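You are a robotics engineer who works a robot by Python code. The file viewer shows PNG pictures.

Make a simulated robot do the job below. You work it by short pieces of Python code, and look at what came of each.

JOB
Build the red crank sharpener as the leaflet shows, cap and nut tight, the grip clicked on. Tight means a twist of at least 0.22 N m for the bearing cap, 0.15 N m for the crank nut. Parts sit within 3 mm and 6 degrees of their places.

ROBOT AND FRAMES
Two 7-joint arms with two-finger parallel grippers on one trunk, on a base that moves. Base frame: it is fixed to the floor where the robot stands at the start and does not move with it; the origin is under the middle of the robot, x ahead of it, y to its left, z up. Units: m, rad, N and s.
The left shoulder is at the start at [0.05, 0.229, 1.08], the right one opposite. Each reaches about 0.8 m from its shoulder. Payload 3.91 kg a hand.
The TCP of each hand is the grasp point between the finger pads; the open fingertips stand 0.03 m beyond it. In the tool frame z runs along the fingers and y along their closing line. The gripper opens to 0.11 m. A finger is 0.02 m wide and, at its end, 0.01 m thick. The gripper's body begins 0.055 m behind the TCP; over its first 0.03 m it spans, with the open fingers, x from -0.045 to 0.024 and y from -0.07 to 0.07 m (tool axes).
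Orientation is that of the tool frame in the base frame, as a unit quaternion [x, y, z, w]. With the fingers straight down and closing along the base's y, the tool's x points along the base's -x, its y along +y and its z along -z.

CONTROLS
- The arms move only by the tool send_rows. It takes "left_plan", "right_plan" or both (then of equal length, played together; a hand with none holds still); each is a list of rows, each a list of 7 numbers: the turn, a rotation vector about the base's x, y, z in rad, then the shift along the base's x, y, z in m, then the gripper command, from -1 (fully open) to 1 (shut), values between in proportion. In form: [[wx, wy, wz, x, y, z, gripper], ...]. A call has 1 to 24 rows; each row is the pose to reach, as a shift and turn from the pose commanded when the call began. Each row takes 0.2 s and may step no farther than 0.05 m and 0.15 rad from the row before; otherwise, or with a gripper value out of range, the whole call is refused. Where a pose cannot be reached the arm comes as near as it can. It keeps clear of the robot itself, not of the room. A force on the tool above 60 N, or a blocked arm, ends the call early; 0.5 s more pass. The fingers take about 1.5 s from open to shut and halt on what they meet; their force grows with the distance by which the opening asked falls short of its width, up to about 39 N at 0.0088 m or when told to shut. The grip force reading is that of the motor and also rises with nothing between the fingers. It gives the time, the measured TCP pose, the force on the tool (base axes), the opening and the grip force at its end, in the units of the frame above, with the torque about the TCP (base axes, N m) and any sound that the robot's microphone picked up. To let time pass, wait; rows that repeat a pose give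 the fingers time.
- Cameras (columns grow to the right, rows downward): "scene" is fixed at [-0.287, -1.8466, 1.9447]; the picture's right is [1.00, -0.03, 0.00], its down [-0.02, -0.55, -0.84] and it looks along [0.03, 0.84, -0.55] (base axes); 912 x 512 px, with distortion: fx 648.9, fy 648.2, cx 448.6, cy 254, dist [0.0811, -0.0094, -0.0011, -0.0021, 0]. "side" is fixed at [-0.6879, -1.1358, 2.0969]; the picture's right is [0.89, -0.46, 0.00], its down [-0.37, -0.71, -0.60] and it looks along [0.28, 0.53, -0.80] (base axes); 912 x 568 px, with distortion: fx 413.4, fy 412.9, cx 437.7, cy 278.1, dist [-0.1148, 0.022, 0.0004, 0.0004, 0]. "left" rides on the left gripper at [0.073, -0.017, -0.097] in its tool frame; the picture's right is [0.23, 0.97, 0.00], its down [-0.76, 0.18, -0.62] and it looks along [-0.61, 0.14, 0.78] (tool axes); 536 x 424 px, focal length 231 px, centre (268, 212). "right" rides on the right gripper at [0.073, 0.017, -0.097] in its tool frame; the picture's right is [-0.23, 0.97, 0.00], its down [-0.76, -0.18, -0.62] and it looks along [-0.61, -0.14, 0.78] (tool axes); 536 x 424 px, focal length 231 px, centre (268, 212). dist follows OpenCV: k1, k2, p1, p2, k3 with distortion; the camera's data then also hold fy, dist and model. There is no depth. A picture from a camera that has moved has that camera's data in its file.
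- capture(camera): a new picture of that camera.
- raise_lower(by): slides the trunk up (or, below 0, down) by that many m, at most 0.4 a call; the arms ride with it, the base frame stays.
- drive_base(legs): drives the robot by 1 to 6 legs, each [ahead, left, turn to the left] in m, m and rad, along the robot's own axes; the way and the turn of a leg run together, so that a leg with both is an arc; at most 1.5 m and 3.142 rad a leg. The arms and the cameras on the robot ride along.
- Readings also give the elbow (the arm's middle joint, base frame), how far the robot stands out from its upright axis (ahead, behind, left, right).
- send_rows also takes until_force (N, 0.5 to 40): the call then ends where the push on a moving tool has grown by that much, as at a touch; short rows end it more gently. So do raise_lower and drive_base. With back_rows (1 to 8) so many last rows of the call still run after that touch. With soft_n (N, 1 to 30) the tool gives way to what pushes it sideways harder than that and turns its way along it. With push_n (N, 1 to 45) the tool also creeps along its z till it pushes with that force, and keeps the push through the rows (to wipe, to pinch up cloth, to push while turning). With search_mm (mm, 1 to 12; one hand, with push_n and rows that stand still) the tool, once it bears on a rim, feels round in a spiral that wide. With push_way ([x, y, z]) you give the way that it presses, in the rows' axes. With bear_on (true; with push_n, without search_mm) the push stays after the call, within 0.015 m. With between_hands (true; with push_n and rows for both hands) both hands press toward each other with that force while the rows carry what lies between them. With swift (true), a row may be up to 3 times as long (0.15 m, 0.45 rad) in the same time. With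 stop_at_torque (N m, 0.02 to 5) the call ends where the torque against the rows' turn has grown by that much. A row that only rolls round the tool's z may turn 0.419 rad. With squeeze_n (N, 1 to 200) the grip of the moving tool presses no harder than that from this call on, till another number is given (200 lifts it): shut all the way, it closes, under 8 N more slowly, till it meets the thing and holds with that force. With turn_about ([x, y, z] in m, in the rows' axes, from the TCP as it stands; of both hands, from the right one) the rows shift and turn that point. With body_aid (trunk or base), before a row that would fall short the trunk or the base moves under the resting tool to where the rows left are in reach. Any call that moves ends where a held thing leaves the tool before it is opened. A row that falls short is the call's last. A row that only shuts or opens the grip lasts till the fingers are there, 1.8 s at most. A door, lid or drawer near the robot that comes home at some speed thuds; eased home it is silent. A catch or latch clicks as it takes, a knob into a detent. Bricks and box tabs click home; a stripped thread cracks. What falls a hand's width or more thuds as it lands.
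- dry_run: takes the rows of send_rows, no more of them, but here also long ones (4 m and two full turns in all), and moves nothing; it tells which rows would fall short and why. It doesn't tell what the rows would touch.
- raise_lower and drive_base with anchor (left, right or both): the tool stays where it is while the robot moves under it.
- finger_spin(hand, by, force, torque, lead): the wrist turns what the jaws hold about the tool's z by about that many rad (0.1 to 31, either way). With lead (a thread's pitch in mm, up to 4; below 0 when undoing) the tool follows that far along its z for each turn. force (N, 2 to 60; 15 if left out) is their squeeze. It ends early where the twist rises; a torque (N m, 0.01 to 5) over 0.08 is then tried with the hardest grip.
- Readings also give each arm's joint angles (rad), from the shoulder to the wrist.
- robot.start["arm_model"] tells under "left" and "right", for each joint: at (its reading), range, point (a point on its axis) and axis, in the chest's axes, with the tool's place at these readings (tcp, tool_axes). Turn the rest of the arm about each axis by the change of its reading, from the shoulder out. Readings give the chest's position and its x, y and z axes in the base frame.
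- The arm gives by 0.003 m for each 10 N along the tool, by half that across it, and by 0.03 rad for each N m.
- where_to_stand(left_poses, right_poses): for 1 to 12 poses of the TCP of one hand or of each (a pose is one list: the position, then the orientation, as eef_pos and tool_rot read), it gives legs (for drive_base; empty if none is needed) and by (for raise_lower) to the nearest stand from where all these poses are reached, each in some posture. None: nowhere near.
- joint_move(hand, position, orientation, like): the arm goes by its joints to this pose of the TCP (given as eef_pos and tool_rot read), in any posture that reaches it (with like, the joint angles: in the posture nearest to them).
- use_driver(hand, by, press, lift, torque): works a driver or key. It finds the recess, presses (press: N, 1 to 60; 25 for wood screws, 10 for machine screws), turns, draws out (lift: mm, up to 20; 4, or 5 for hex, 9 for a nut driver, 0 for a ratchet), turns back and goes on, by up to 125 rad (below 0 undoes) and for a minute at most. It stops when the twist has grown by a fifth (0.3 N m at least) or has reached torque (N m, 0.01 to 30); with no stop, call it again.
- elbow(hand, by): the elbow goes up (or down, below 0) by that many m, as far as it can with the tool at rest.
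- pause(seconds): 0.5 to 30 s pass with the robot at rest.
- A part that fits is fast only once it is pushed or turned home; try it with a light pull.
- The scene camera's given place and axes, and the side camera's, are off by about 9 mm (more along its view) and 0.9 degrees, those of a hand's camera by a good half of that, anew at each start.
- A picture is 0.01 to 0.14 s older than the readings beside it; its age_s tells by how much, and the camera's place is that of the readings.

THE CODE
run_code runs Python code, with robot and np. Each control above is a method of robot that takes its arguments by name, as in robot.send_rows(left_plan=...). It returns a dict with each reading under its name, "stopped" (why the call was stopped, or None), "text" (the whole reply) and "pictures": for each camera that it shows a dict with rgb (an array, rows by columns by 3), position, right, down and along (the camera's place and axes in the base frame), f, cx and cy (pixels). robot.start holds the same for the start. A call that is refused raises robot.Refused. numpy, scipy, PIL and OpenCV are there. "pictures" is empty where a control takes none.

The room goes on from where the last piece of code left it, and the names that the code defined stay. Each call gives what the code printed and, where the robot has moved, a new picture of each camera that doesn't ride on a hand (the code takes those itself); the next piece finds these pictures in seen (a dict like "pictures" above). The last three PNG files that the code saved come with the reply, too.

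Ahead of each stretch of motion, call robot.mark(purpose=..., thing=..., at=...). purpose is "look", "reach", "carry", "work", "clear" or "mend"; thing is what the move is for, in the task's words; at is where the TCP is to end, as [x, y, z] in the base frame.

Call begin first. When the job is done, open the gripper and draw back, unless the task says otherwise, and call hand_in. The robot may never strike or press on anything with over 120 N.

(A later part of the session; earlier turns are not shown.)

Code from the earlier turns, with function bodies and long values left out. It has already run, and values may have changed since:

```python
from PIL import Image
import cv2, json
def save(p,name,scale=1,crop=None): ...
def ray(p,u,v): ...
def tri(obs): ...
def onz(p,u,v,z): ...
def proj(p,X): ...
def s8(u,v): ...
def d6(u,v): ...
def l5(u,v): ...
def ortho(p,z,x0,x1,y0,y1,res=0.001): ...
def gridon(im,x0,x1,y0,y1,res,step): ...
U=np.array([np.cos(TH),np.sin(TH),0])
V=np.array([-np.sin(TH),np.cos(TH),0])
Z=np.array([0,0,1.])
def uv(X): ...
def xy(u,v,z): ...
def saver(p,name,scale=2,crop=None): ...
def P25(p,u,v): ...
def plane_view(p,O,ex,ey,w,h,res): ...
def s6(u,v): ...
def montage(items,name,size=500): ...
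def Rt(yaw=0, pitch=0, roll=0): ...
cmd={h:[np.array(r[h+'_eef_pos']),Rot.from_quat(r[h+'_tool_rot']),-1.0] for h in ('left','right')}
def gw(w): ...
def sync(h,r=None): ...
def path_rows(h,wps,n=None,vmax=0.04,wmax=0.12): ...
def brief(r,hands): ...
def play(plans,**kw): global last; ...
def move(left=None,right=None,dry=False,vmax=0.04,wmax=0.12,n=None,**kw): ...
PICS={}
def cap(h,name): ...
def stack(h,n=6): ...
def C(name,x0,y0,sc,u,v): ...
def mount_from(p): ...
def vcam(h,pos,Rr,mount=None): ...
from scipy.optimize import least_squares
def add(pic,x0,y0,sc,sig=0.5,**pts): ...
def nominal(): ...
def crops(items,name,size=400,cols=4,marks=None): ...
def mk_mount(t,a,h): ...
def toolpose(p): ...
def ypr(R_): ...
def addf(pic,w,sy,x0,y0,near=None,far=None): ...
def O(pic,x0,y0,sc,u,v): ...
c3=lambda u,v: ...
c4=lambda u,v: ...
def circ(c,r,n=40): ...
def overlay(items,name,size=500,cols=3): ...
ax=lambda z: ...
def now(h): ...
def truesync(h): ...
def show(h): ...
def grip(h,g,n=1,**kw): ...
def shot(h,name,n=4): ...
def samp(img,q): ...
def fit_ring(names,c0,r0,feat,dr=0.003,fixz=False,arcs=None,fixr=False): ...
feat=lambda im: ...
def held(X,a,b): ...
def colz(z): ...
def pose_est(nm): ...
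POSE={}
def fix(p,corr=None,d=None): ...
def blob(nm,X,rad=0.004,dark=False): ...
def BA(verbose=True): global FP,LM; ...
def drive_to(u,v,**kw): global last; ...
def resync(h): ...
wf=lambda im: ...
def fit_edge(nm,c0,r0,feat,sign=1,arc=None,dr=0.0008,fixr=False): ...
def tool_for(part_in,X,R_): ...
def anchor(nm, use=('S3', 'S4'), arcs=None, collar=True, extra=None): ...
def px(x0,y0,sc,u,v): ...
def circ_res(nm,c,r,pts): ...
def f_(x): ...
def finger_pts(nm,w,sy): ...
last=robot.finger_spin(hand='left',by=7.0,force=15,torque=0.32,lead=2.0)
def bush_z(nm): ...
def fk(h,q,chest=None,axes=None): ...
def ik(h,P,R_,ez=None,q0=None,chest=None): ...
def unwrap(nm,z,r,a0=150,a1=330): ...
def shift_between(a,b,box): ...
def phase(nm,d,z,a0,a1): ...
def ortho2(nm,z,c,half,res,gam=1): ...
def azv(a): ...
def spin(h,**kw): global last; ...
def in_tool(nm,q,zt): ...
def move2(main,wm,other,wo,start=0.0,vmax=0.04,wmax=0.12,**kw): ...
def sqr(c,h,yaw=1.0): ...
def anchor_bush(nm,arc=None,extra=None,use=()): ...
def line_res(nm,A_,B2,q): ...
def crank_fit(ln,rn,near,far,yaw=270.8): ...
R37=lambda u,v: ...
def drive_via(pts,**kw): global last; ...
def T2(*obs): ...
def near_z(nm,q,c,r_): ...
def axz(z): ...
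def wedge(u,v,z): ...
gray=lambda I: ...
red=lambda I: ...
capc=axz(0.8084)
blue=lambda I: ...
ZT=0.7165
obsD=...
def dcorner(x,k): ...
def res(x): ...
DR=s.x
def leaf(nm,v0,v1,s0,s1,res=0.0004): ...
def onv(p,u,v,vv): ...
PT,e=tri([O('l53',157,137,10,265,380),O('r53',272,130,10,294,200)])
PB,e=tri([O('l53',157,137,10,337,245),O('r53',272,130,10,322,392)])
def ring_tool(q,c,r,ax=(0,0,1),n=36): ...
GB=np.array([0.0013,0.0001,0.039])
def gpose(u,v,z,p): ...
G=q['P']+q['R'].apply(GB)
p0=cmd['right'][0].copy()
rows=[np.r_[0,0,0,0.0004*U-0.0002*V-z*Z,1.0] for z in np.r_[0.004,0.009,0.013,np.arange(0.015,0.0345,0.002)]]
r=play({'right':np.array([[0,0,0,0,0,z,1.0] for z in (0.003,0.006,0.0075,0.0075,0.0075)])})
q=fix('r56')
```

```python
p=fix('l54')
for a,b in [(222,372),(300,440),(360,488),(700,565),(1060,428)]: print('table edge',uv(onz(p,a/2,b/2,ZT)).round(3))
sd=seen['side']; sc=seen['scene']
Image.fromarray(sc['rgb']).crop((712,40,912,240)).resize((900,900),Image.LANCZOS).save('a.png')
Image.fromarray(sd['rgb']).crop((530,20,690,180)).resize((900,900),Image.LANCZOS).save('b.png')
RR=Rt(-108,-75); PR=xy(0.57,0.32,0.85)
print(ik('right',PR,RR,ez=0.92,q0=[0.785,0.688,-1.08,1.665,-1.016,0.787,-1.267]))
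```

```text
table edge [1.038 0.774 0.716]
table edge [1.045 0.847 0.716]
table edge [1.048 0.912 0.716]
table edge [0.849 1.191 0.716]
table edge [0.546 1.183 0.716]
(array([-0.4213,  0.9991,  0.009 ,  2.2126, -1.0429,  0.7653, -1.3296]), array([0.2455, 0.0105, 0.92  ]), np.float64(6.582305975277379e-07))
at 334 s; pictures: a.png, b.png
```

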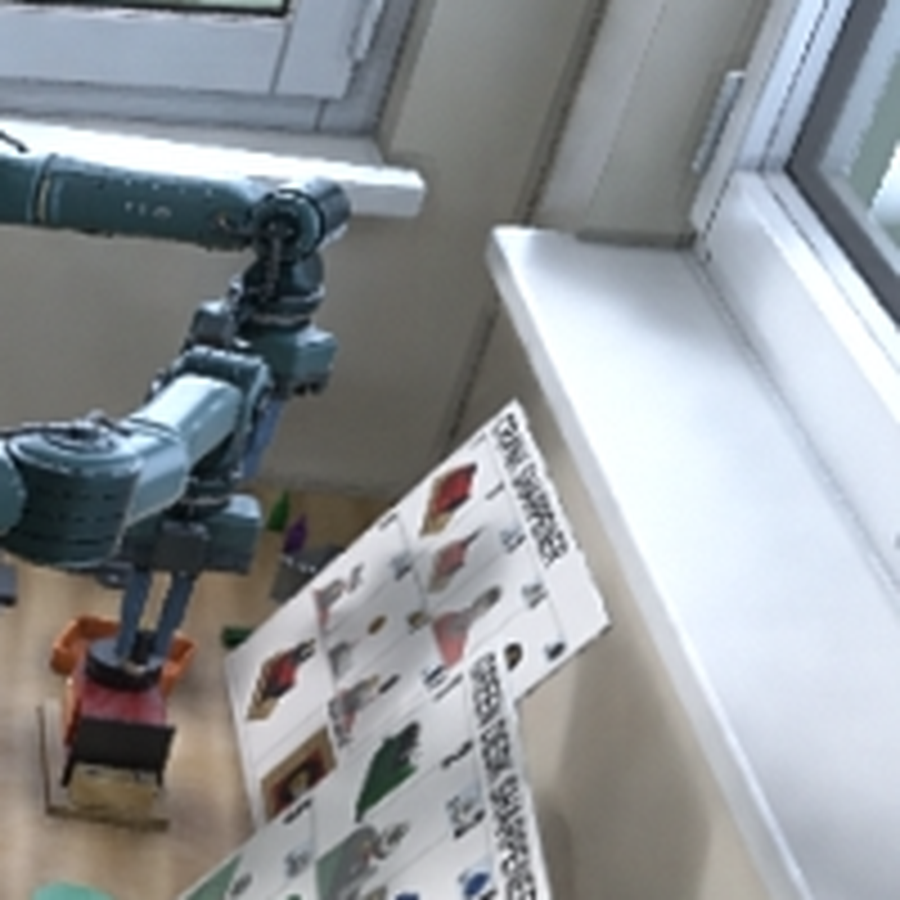

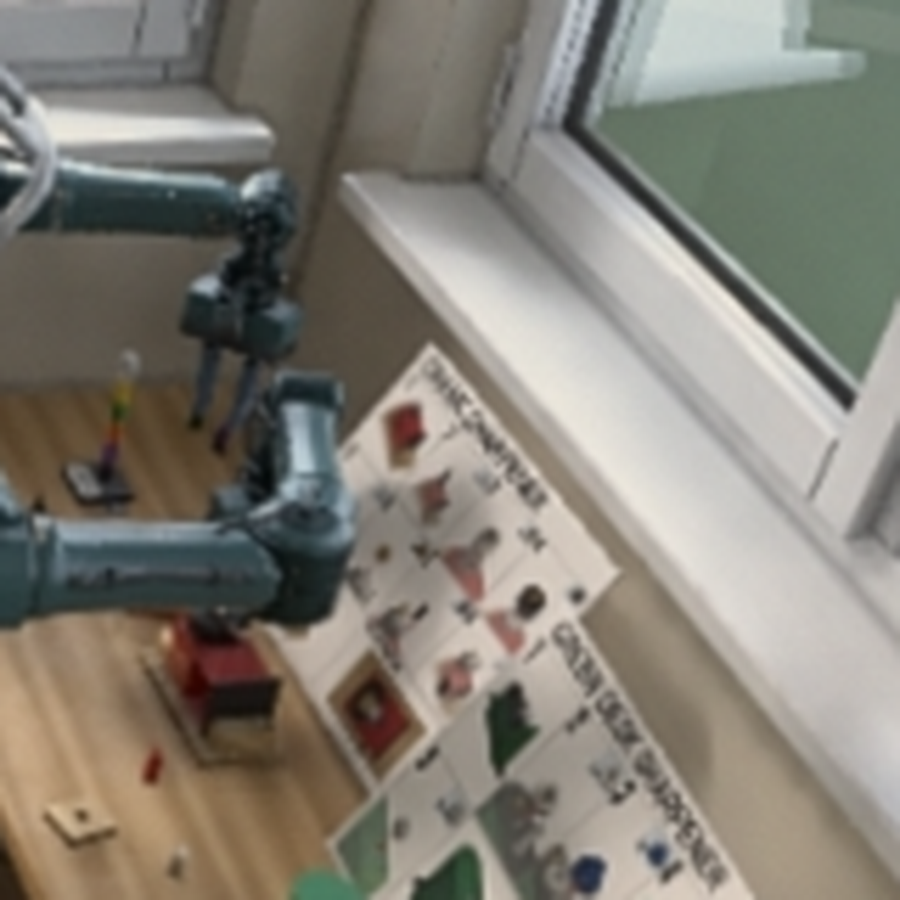

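```python
def SS(a,b): return tri([(sc,*px(712,40,4.5,*a)),(sd,*px(530,20,5.625,*b))])
for nm,a,b in [('sill corner',(494,229),(342,176)),('sill under',(487,262),(342,203)),('leaflet tl',(517,400),(429,343)),('leaflet tr',(611,623),(620,573)),('side sill end',(422,180),(272,128))]:
    X,e=SS(a,b); print(nm,uv(X).round(3),np.round(e,3))
# residual pixel offsets from known points
K={'tl':(xy(0.98,0.766,0.99),(517,400),(429,343)),'tr':(xy(0.98,0.346,0.99),(611,623),(620,573))}
offs=np.mean([proj(sc,X)[0]-px(712,40,4.5,*a) for X,a,b in K.values()],0); offd=np.mean([proj(sd,X)[0]-px(530,20,5.625,*b) for X,a,b in K.values()],0); print(offs,offd)
for nm,a,b in [('sill corner',(494,229),(342,176)),('sill under',(487,262),(342,203)),('side sill end',(422,180),(272,128))]:
    X,e=tri([(sc,*(px(712,40,4.5,*a)+offs)),(sd,*(px(530,20,5.625,*b)+offd))]); print(nm,uv(X).round(3),np.round(e,3))
saver(PICS['l1'],'a.png'); saver(PICS['l0'],'b.png')
```

```text
sill corner [0.981 1.053 1.039] [0.004 0.004]
sill under [0.981 1.039 1.015] [0.003 0.003]
leaflet tl [0.978 0.781 0.987] [0.003 0.003]
leaflet tr [0.979 0.357 0.989] [0.001 0.001]
side sill end [0.932 1.145 1.051] [0.003 0.003]
[0.8752 1.5481] [1.5935 0.5622]
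sill corner [0.983 1.037 1.04 ] [0.002 0.002]
sill under [0.983 1.023 1.016] [0.001 0.001]
side sill end [0.935 1.128 1.052] [0. 0.]
at 334 s; pictures: a.png, b.png
```

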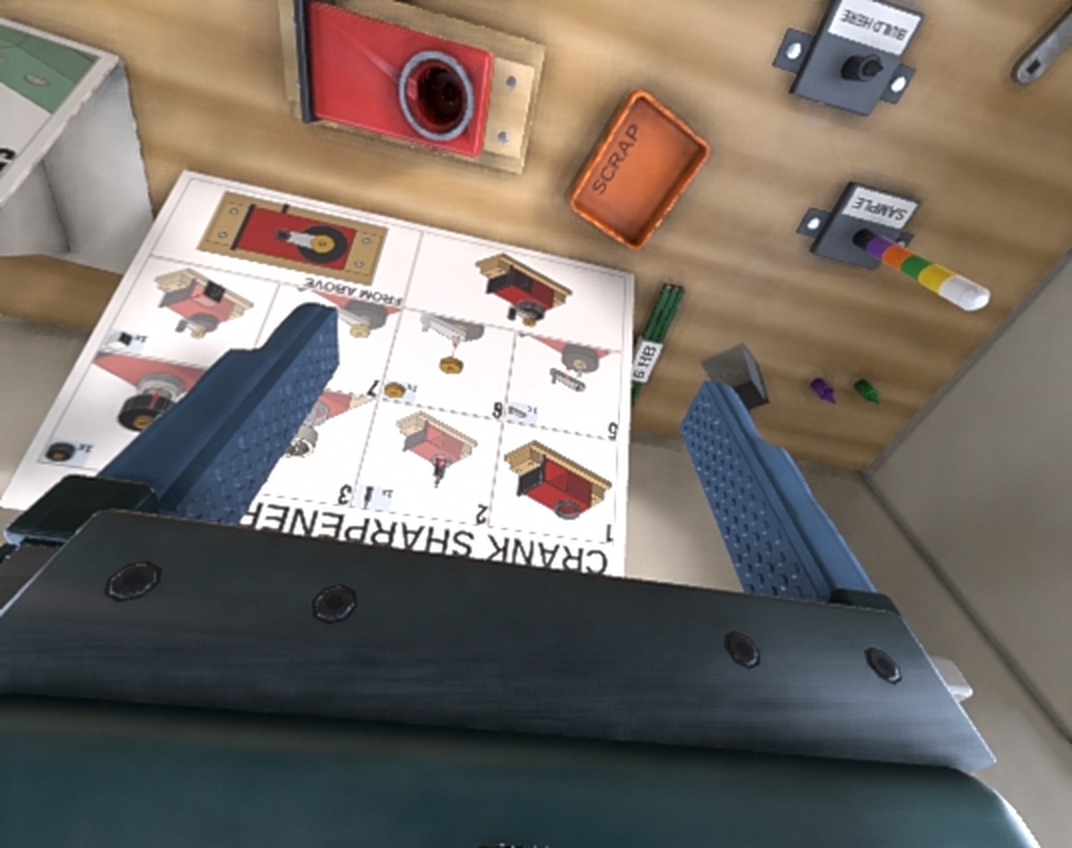

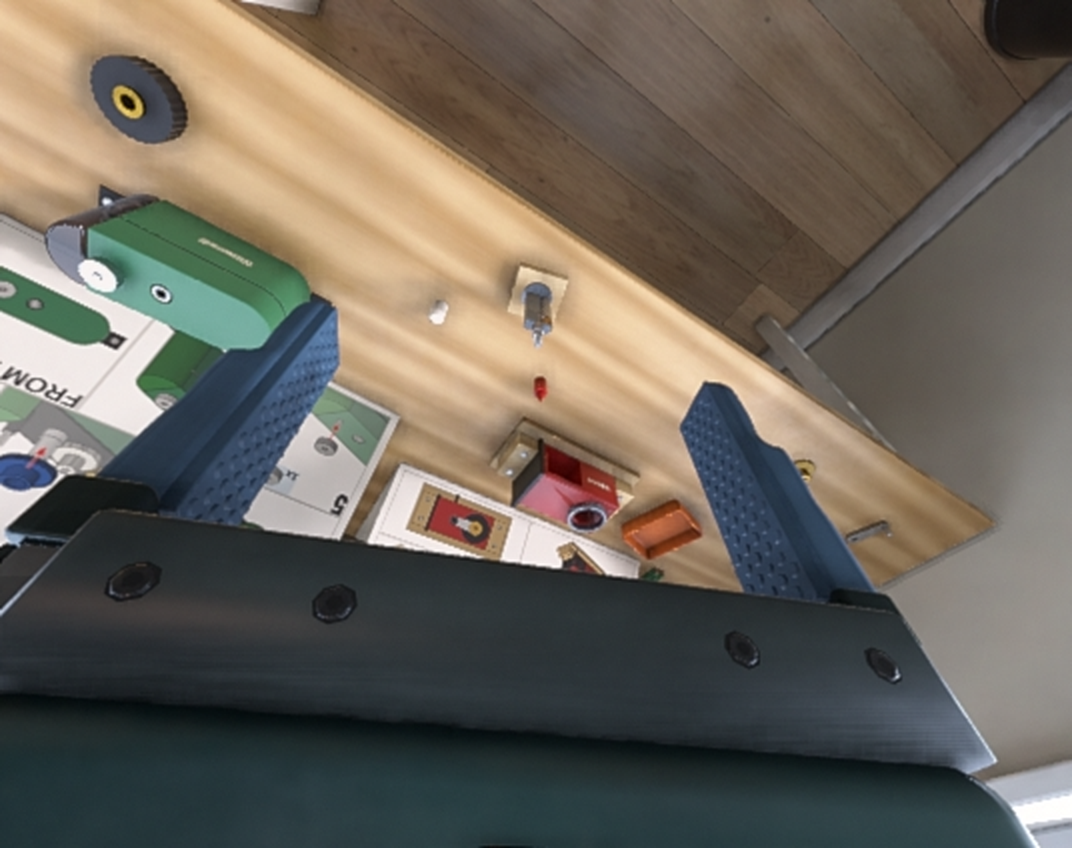

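```python
P_,R_,J=fk('left',last['left_joint angles']); print([uv(j).round(3) for j in J])
W0=J[5]
def stackcam(c,n=6):
    ps=[robot.capture(camera=c)['pictures'][c] for _ in range(n)]; p=dict(ps[0]); p['rgb']=np.mean([x['rgb'] for x in ps],0); return p
scs=stackcam('scene'); sds=stackcam('side')
out=[]
for p,off,h in ((scs,offs,36),(sds,offd,28)):
    c=proj(p,W0-0.05*Z)[0]-off; x0,y0=int(c[0]-h),int(c[1]-h); S_=850/(2*h)
    im=np.array(Image.fromarray(p['rgb'].astype(np.uint8)).crop((x0,y0,x0+2*h,y0+2*h)).resize((850,850),Image.BICUBIC))
    a=np.linspace(0,2*np.pi,40)
    for pts,col in [(W0[None],(255,0,0)),(W0+0.04*(np.cos(a)[:,None]*U+np.sin(a)[:,None]*Z),(0,255,0)),(np.array([P_+0.03*-Z,P_]),(255,255,0))]:
        for u,v in proj(p,pts)-off: cv2.circle(im,(int((u-x0+.5)*S_),int((v-y0+.5)*S_)),2,col,-1)
    out.append(im)
Image.fromarray(np.hstack(out)).save('a.png')
```

```text
[array([0.299, 0.665, 1.081]), array([0.299, 0.729, 1.081]), array([0.363, 0.797, 1.077]), array([0.526, 0.941, 1.069]), array([0.62 , 0.914, 1.077]), array([0.8  , 0.82 , 1.097]), array([0.8  , 0.82 , 1.042])]
at 334 s; pictures: a.png
```

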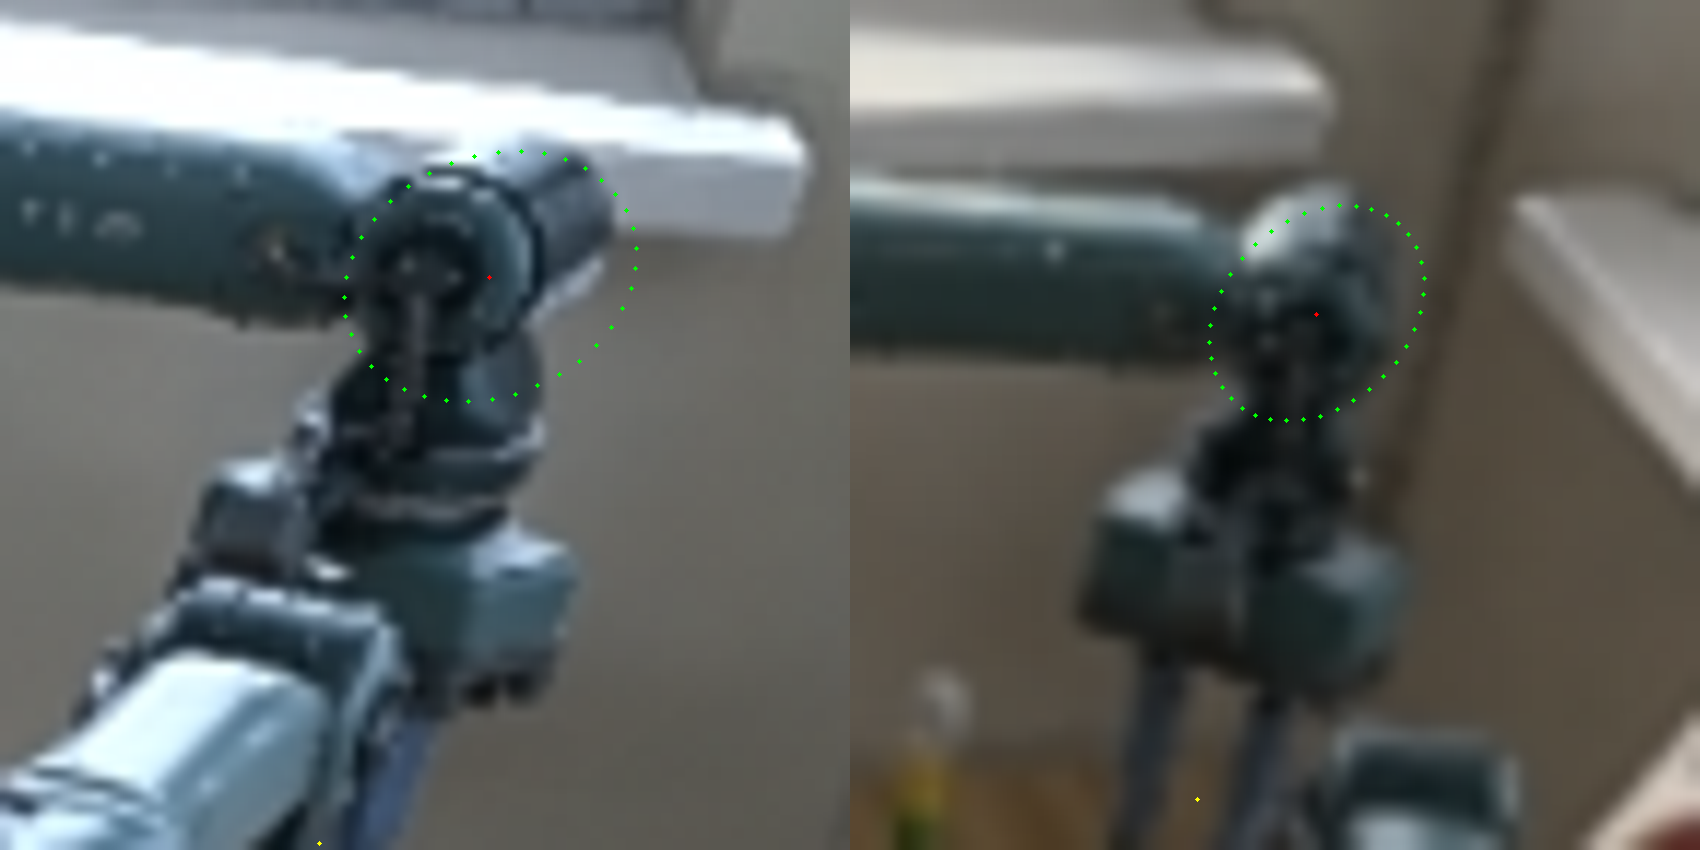

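```python
robot.mark(purpose='clear',thing='grip',at=[float(x) for x in PR])
r=play({'right':np.array([[0,0,0,0,0,-0.002,1.0]])})
r=grip('right',gw(0.036))
p0=cmd['right'][0]
wr=[(p0+0.032*Z,cmd['right'][1],gw(0.036)),(xy(0.68,0.45,0.905),Rt(-96,-25),gw(0.05)),(PR,RR,gw(0.07))]
wl=[(xy(0.785,0.80,0.826),Rt(42.6),gw(0.08))]
d=move(left=wl,right=wr,dry=True)
if 'every row' in d['text']:
    r=move(left=wl,right=wr)
    shot('left','l57'); shot('right','r57')
    saver(PICS['l57'],'a.png'); saver(PICS['r57'],'b.png')
    print(uv(np.array(last['left_elbow'])),uv(np.array(last['right_elbow'])))
```

```text
right uvz [0.7282 0.5222 0.8623] yaw,pitch,roll [-89.8  -0.1   0.1] F [-0.3 -0.2 -1. ] M [-0.01  0.02  0.03] w 0.0149 gf 38.9 q [1.553, 0.133, -1.635, 1.36, -1.576, 1.501, -0.353]
stopped: None t 334.1 chest [0.2481 0.5003 1.081 ]
right joints allow a turn about the tool's z of: [3.316, -2.618]
stops so far: 1
right uvz [0.7283 0.5223 0.8624] yaw,pitch,roll [-89.8  -0.    0.2] F [-0.7  0.1 -0.4] M [ 0.    0.   -0.04] w 0.0362 gf 0.1 q [1.553, 0.133, -1.635, 1.358, -1.576, 1.501, -0.353]
stopped: None t 334.9 chest [0.248  0.5003 1.081 ]
right joints allow a turn about the tool's z of: [3.316, -2.618]
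stops so far: 1
15 rows: every row is in reach
left uvz [0.7848 0.7997 0.827 ] yaw,pitch,roll [42.2  0.1 -0.1] F [ 0.1 -0.6 -0.4] M [ 0.01 -0.02 -0.01] w 0.08 gf 0.0 q [1.361, 0.826, -1.445, 1.386, -1.703, 1.515, -1.848]
right uvz [0.5702 0.3201 0.8502] yaw,pitch,roll [-107.4  -74.8    0.7] F [-0.3  0.1  0.1] M [0.04 0.01 0.01] w 0.0689 gf 0.0 q [0.459, 1.491, -1.136, 2.215, -0.117, 0.45, -2.122]
stopped: None t 338.7 chest [0.248  0.5003 1.081 ]
left joints allow a turn about the tool's z of: [1.047, -4.887]
right joints allow a turn about the tool's z of: [5.236, -0.873]
stops so far: 1
[0.5197 0.9427 1.0364] [ 0.3229 -0.0359  1.0449]
at 339 s; pictures: scene, side, a.png, b.png
```

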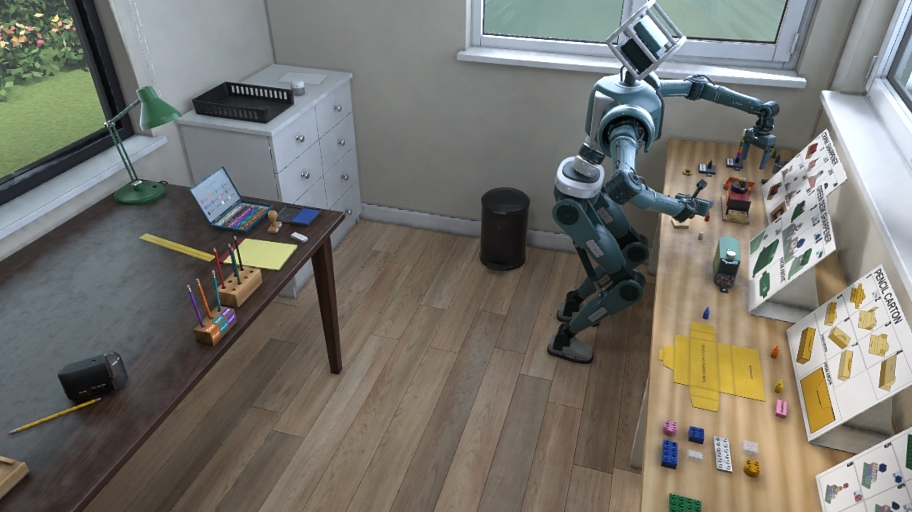

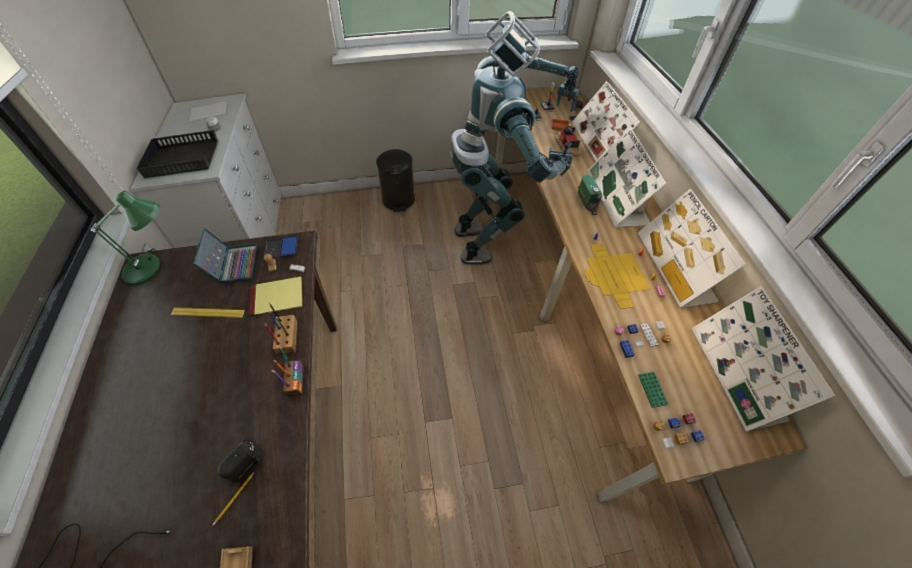

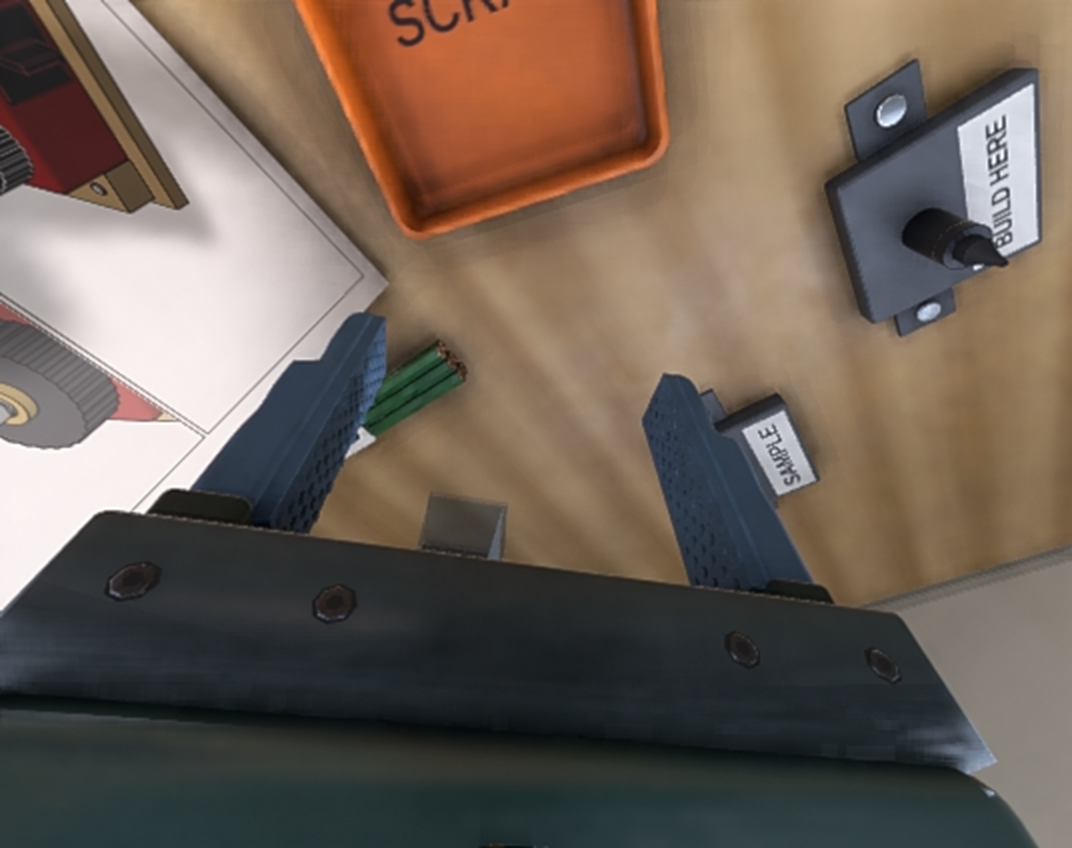

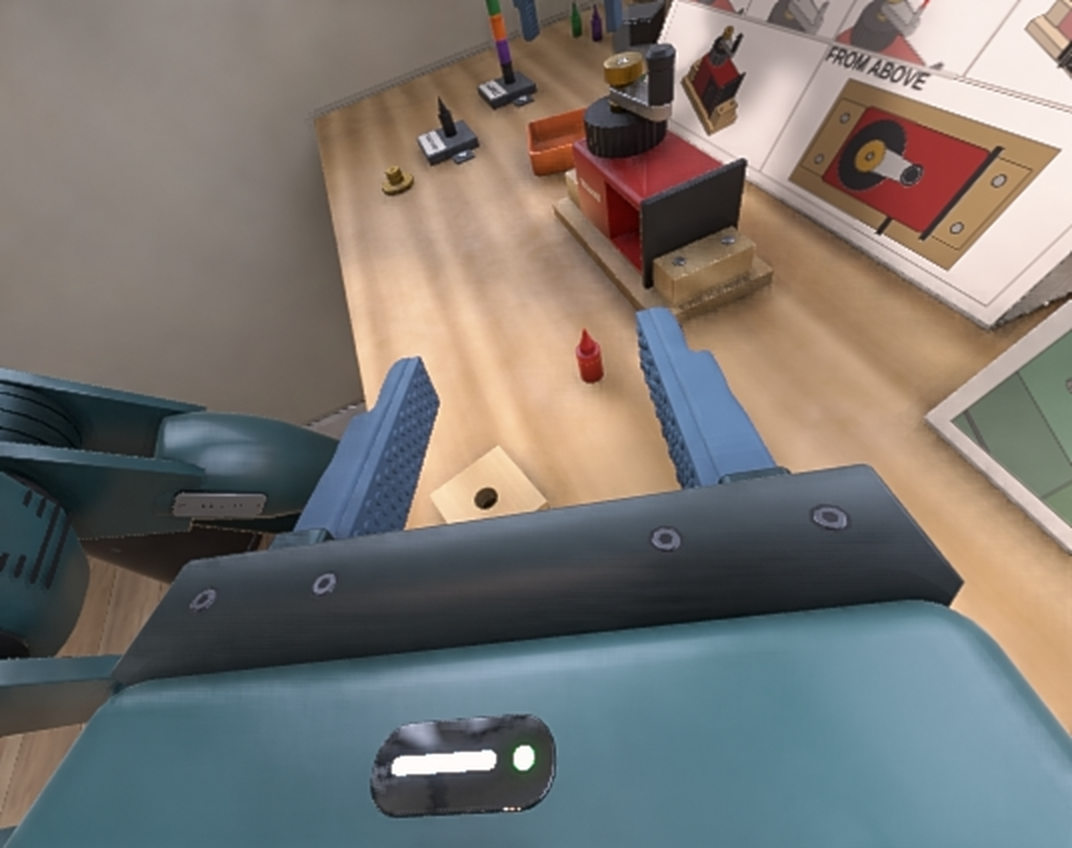

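```python
fD=np.array([np.cos(DR[2]),np.sin(DR[2])]); FIN=DR[:2]+fD*(DR[3]/2+0.0105); print(FIN)
qp=Rt(42.6).as_quat().tolist(); qi=Rt(180).as_quat().tolist()
for du,dv in [(0.09,0.07),(0.08,0.09),(0.10,0.07)]:
    sh=du*U+dv*V
    for P_,R_ in [(xy(*FIN,0.766),Rt(42.6)),(xy(0.62,0.516,0.785),Rt(180)),(xy(0.685,0.516,0.785),Rt(180))]:
        q,el,e=ik('left',P_-sh,R_,ez=1.02,q0=[1.361,0.826,-1.445,1.386,-1.703,1.515,-1.848 if R_.apply([1,0,0])@U<0 else 1.0]); print(du,dv,q.round(2),(el+[du,dv,0]).round(3),round(e,4))
print(robot.start['arm_model']['left'])
```

```text
[0.9487 0.9406]
0.09 0.07 [ 1.34  0.57 -1.55  0.65 -1.61  1.36 -2.31] [0.655 0.948 1.02 ] 0.0
0.09 0.07 [ 1.39  0.08 -1.77  1.93 -1.82  1.44  1.89] [0.694 0.804 1.02 ] 0.0
0.09 0.07 [ 1.38  0.11 -1.72  1.74 -1.79  1.43  1.67] [0.693 0.813 1.02 ] 0.0
0.08 0.09 [ 1.35  0.5  -1.56  0.58 -1.6   1.36 -2.3 ] [0.655 0.948 1.02 ] 0.0
0.08 0.09 [ 1.39  0.03 -1.76  1.84 -1.8   1.44  1.85] [0.683 0.806 1.02 ] 0.0
0.08 0.09 [ 1.38  0.05 -1.72  1.65 -1.77  1.43  1.63] [0.684 0.813 1.02 ] 0.0
0.1 0.07 [ 1.33  0.63 -1.54  0.76 -1.63  1.36 -2.25] [0.656 0.963 1.02 ] 0.0
0.1 0.07 [ 1.39  0.07 -1.78  1.96 -1.83  1.44  1.92] [0.704 0.801 1.02 ] 0.0
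0.1 0.07 [ 1.38  0.11 -1.73  1.78 -1.79  1.43  1.7 ] [0.703 0.813 1.02 ] 0.0
{'at': [1.94465, 0.45797, -1.53065, 1.26728, -1.30394, 1.86192, -2.28516], 'range': [[-1.15192, 2.96706], [-0.40143, 2.56563], [-2.56563, 2.56563], [0.03491, 2.51327], [-2.86234, 2.86234], [-2.00713, 2.00713], [-3.00197, 3.00197]], 'point': [[0.05, 0.1646, 0.0], [0.05, 0.229, 0.0], [0.1277, 0.2701, 0.0305], [0.3168, 0.3481, 0.1055], [0.3906, 0.2925, 0.1382], [0.5187, 0.145, 0.1968], [0.5188, 0.145, 0.1418]], 'axis': [[0.0, -1.0, 0.0], [-0.3653, 0.0, 0.9309], [-0.835, -0.4421, -0.3276], [0.3814, -0.0359, -0.9237], [-0.628, 0.7232, -0.2875], [0.7549, 0.6558, 0.0007], [-0.0009, -0.0001, 1.0]], 'slides': [False, False, False, False, False, False, False], 'tcp': [0.5189, 0.145, 0.0068], 'tool_axes': [[-1.0, -0.0009, -0.0009], [-0.0009, 1.0, 0.0001], [0.0009, 0.0001, -1.0]]}
at 339 s; pictures: none, as the robot has not moved
```

```python
robot.mark(purpose='reach',thing='drawer',at=[float(x) for x in xy(0.88,0.87,0.826)])
r=drive_to(0.343,0.570)
print(r['text'][:200])
shot('left','l58'); shot('right','r58')
saver(PICS['l58'],'a.png'); saver(PICS['r58'],'b.png')
print(uv(np.array(last['left_elbow'])),uv(np.array(last['right_elbow'])))
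```

```text
left uvz [0.845  0.8431 0.8272] yaw,pitch,roll [42.2  0.1 -0.1] F [-0.3  0.2  0.2] M [-0.    0.01  0.  ] w 0.08 gf 0.0 q [1.361, 0.826, -1.445, 1.386, -1.703, 1.515, -1.848]
right uvz [0.6274 0.3616 0.8491] yaw,pitch,roll [-107.7  -74.7    0.2] F [-0.6 -0.3  0.3] M [-0.03 -0.02  0.03] w 0.0689 gf 0.0 q [0.459, 1.491, -1.136, 2.217, -0.117, 0.45, -2.122]
stopped: stopped in leg 1: the robot was blocked (the scanner: something stands in the base's way); the commanded pose is now the measured one t 343.1 chest [0.3077 0.5435 1.0793]
stops so far: 2
stopped in leg 1: the robot was blocked (the scanner: something stands in the base's way); the commanded pose is now the measured one
[0.4687, 0.409, -0.341]
clock: 343.1
left_eef_pos: [1.0768, 0.5152, 0.8272]
left_tool_rot: [-0.198, 0.98, -0.001, 0.001]
left_ft_force: [-0.2, 0.3, 0.2]
left_moment: [0.0, 0.01, 0.0]
left_gripper_width: 0.08
left_gripper_for
[0.5781 0.9842 1.0337] [0.3808 0.006  1.0464]
at 343 s; pictures: scene, side, a.png, b.png
```

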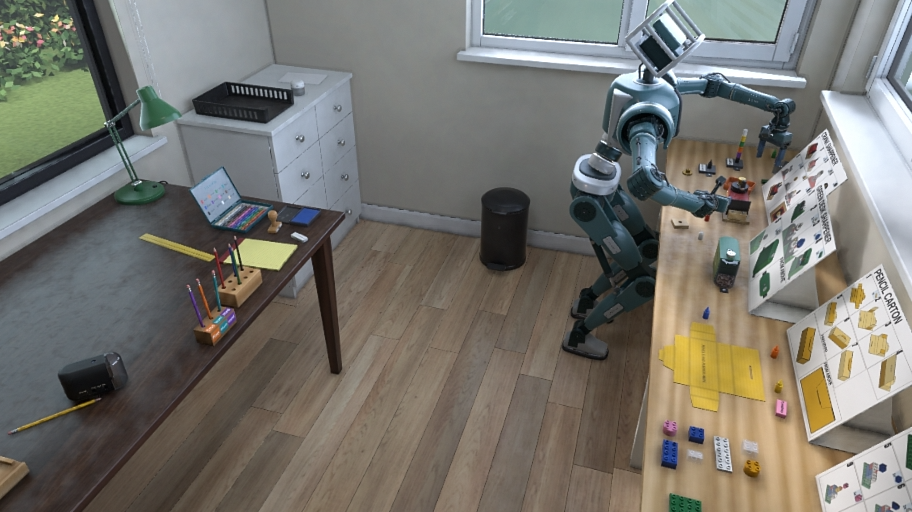

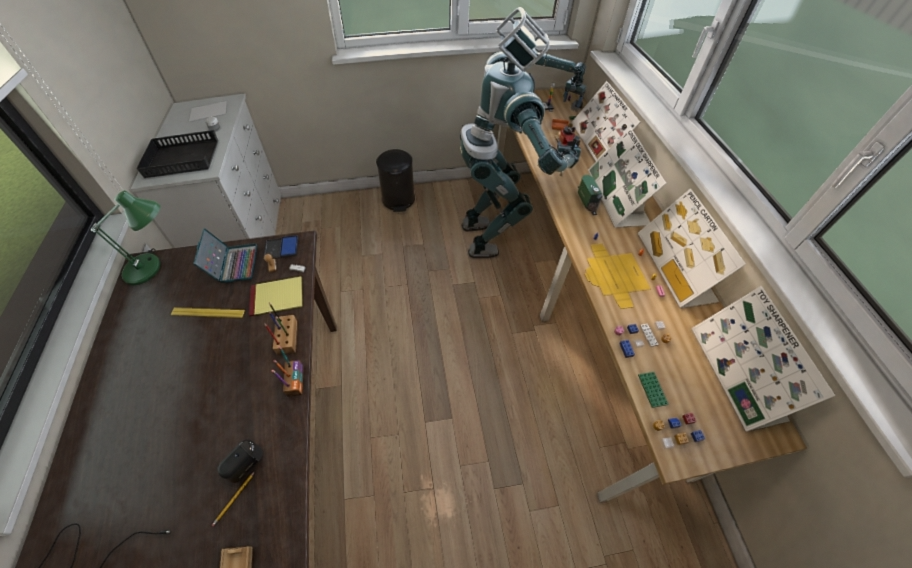

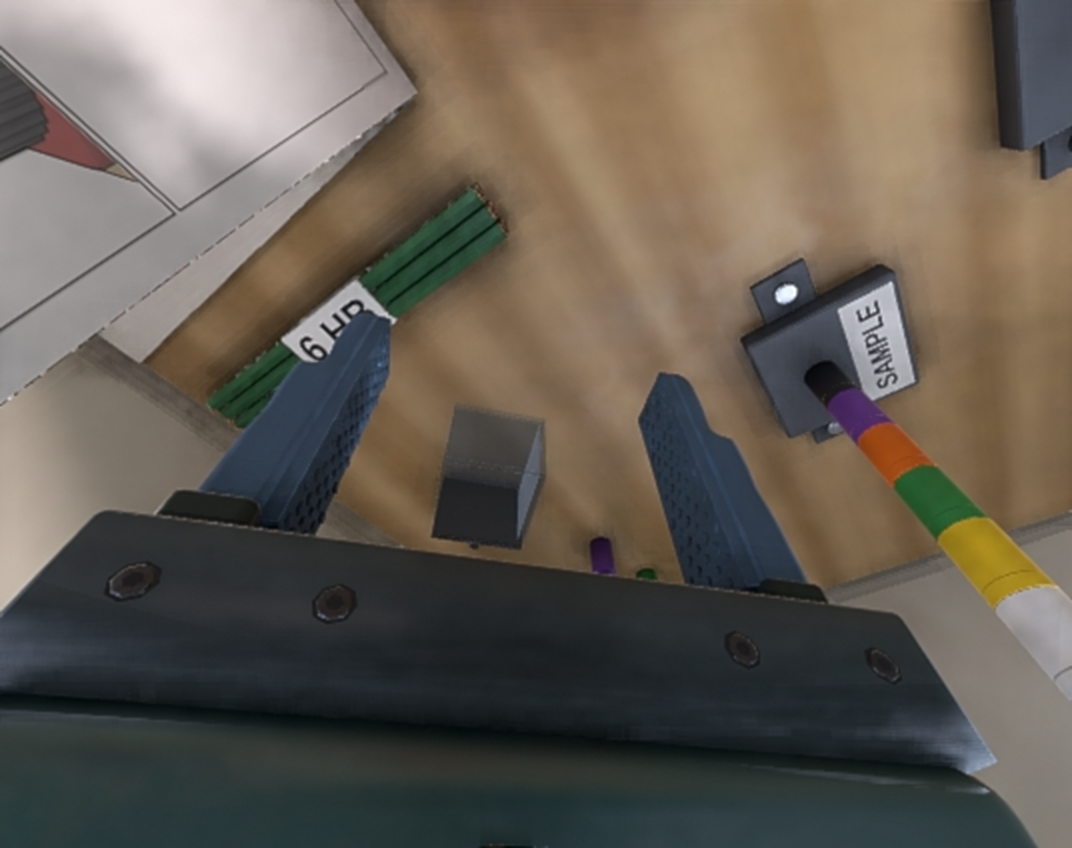

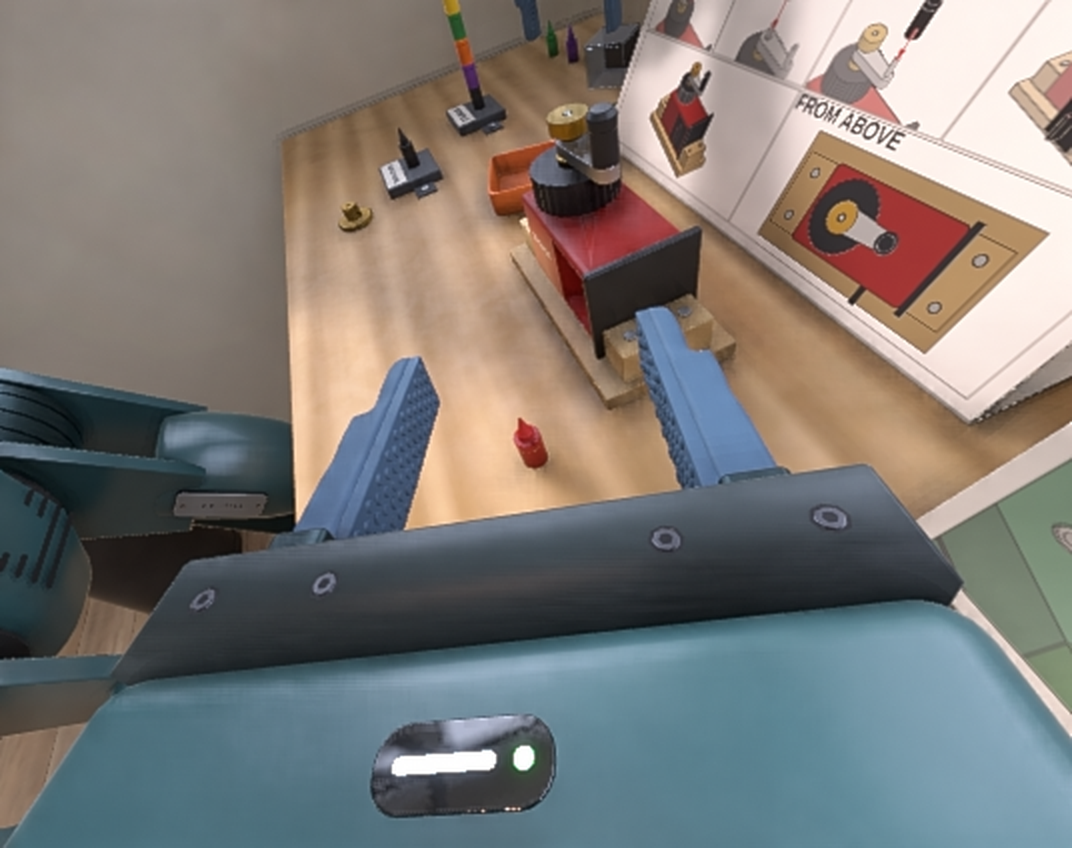

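```python
crops([('l58',245,240,45),('l54',240,225,35),('r58',306,28,24)],'a.png',size=600,cols=3)
def pinch(Q,yaw,p,zt=0.024): R_=Rt(yaw,p); return Q-R_.apply([0,0,zt]),R_
Q=xy(0.950,0.942,0.745)
for p_ in (0,3,5,7,9,12):
    P_,R_=pinch(Q,42.6,p_); w=P_-R_.apply([0,0,0.19]); sh=fk('left',last['left_joint angles'])[2][1]
    row=np.r_[(R_*cmd['left'][1].inv()).as_rotvec(),P_-cmd['left'][0],0.0]
    d=robot.dry_run(left_plan=[row.tolist()]); print(p_,round(np.linalg.norm(w-sh),3),d['text'][:230])
P_,R_=pinch(Q,42.6,0)
w=robot.where_to_stand(left_poses=[list(map(float,np.r_[P_,R_.as_quat()]))]); print(w['text'])
```

```text
0 0.627 left hand would fall short: row 1 (row 1: the arm is stretched; short by 0.018 m and 0.0 rad; no clear posture reaches the last pose from here; it does with the base 0.1 m ahead and 0.0 to the left; it does with the tool turned by
3 0.617 left hand would fall short: row 1 (row 1: the arm is stretched; short by 0.007 m and 0.0 rad; the last pose is in reach with the trunk moved by -0.05 m; with body_aid the robot looks for a place from which the rows are in reach)
5 0.611 every row is in reach
7 0.604 every row is in reach
9 0.598 every row is in reach
12 0.589 every row is in reach
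legs: [[-0.075, 0.3, 0.0], [0.0, 0.0, -1.047]]
by: -0.1
at 343 s; pictures: scene, side, a.png
```

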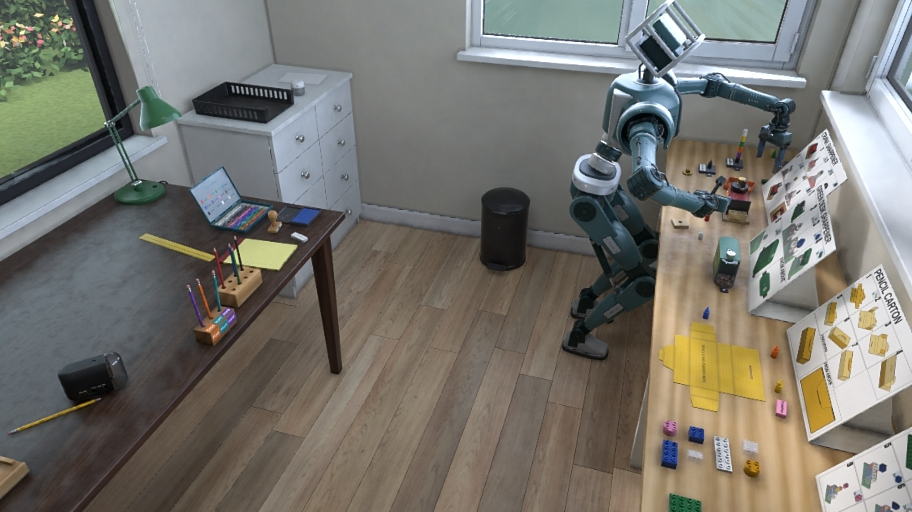

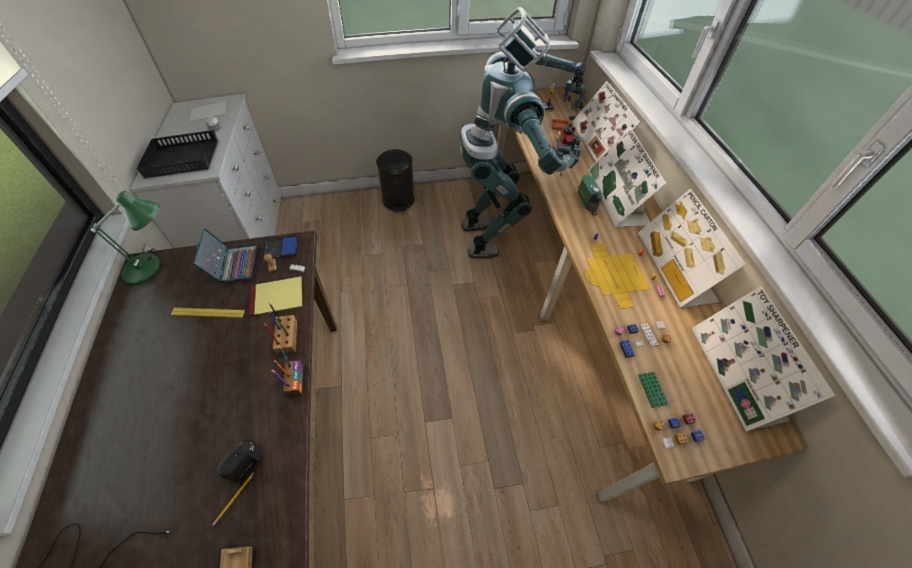

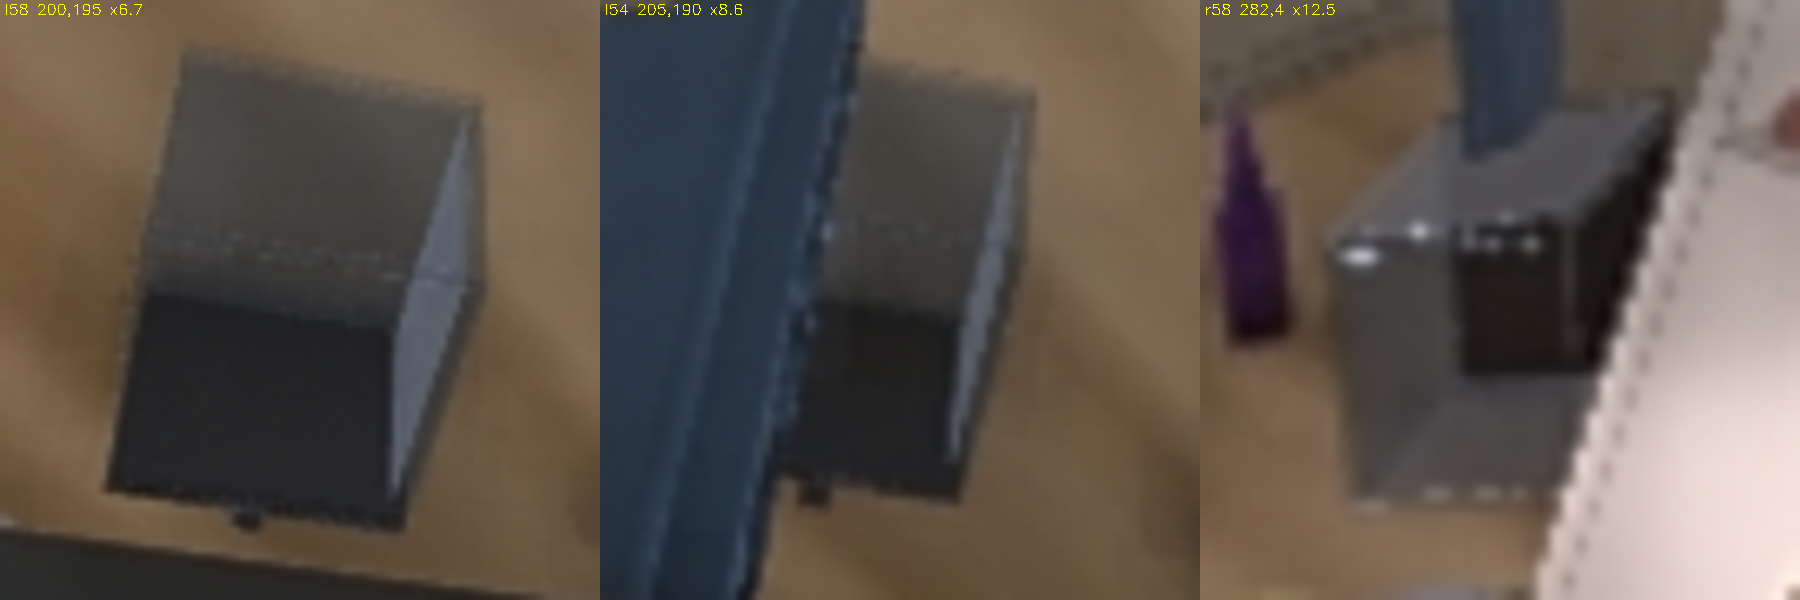

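```python
obsD['l58']=(200,195,600/90,{'A':(185,47),'B':(481,101),'C':(485,293),'D':(144,238),'E':(105,490),'F':(403,531)})
obsD['l54']=(205,190,600/70,{'B':(436,92),'F':(359,503),'C':(426,250)})
names=list(obsD)
def res2(x):
    out=[]
    for i,(n,(x0,y0,sc_,o)) in enumerate(obsD.items()):
        d=x[6+3*i:9+3*i]; p=fix(n,d=np.r_[d,0,0,0]) 
        w=1/0.35 if n in('l58','l54') else 1/0.7
        for k,q in o.items(): out+=list((proj(p,dcorner(x[:6],k))[0]-px(x0,y0,sc_,*q))*w)
        out+=list(d/(0.0005 if n=='l58' else 0.001 if n=='l54' else 0.002))
    return np.array(out)
s=least_squares(res2,np.r_[DR,np.zeros(3*len(names))],loss='soft_l1',x_scale=np.r_[[.01,.01,.1,.01,.01,.01],np.ones(3*len(names))*0.001]); DR=s.x[:6]
print(DR.round(4),np.degrees(DR[2])); print(dict(zip(names,(s.x[6:].reshape(-1,3)*1000).round(1).tolist())))
fD=np.array([np.cos(DR[2]),np.sin(DR[2])]); sD=np.array([-fD[1],fD[0]])
for n,q in [('l58',px(200,195,600/90,247,529)),('l54',px(205,190,600/70,214,506))]:
    o,d=ray(fix(n),*q)
    for z in (0.748,0.751,0.754,0.757):
        X=uv(o+d*(z-o[2])/d[2])[:2]-DR[:2]; print(n,z,'beyond front',round(X@fD-DR[3]/2,4),'side',round(X@sD,4))
def boxpts(x,n=12):
    E=['AB','BC','CD','DA','EF','FG','GH','HE','AH','BG','CF','DE']; return np.vstack([np.linspace(dcorner(x,a),dcorner(x,b),n) for a,b in E])
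overlay([('l58',xy(*DR[:2],0.74),45,[boxpts(DR)])],'a.png',size=900,cols=1)
```

```text
[0.9219 0.915  0.7319 0.0575 0.0493 0.0448] 41.93644795810987
{'l3': [-0.1, -0.4, 1.4], 'l19': [0.6, 0.6, 1.2], 'r8': [0.7, -2.4, 0.2], 'r37': [0.1, -0.7, -0.4], 'l1': [0.5, -0.8, 0.3], 'l58': [-0.3, 0.0, -0.5], 'l54': [0.6, 0.6, 0.4]}
l58 0.748 beyond front 0.0242 side 0.0003
l58 0.751 beyond front 0.0201 side -0.0
l58 0.754 beyond front 0.016 side -0.0003
l58 0.757 beyond front 0.012 side -0.0006
l54 0.748 beyond front 0.0206 side -0.0007
l54 0.751 beyond front 0.0172 side -0.0007
l54 0.754 beyond front 0.0139 side -0.0007
l54 0.757 beyond front 0.0105 side -0.0008
at 343 s; pictures: a.png
```

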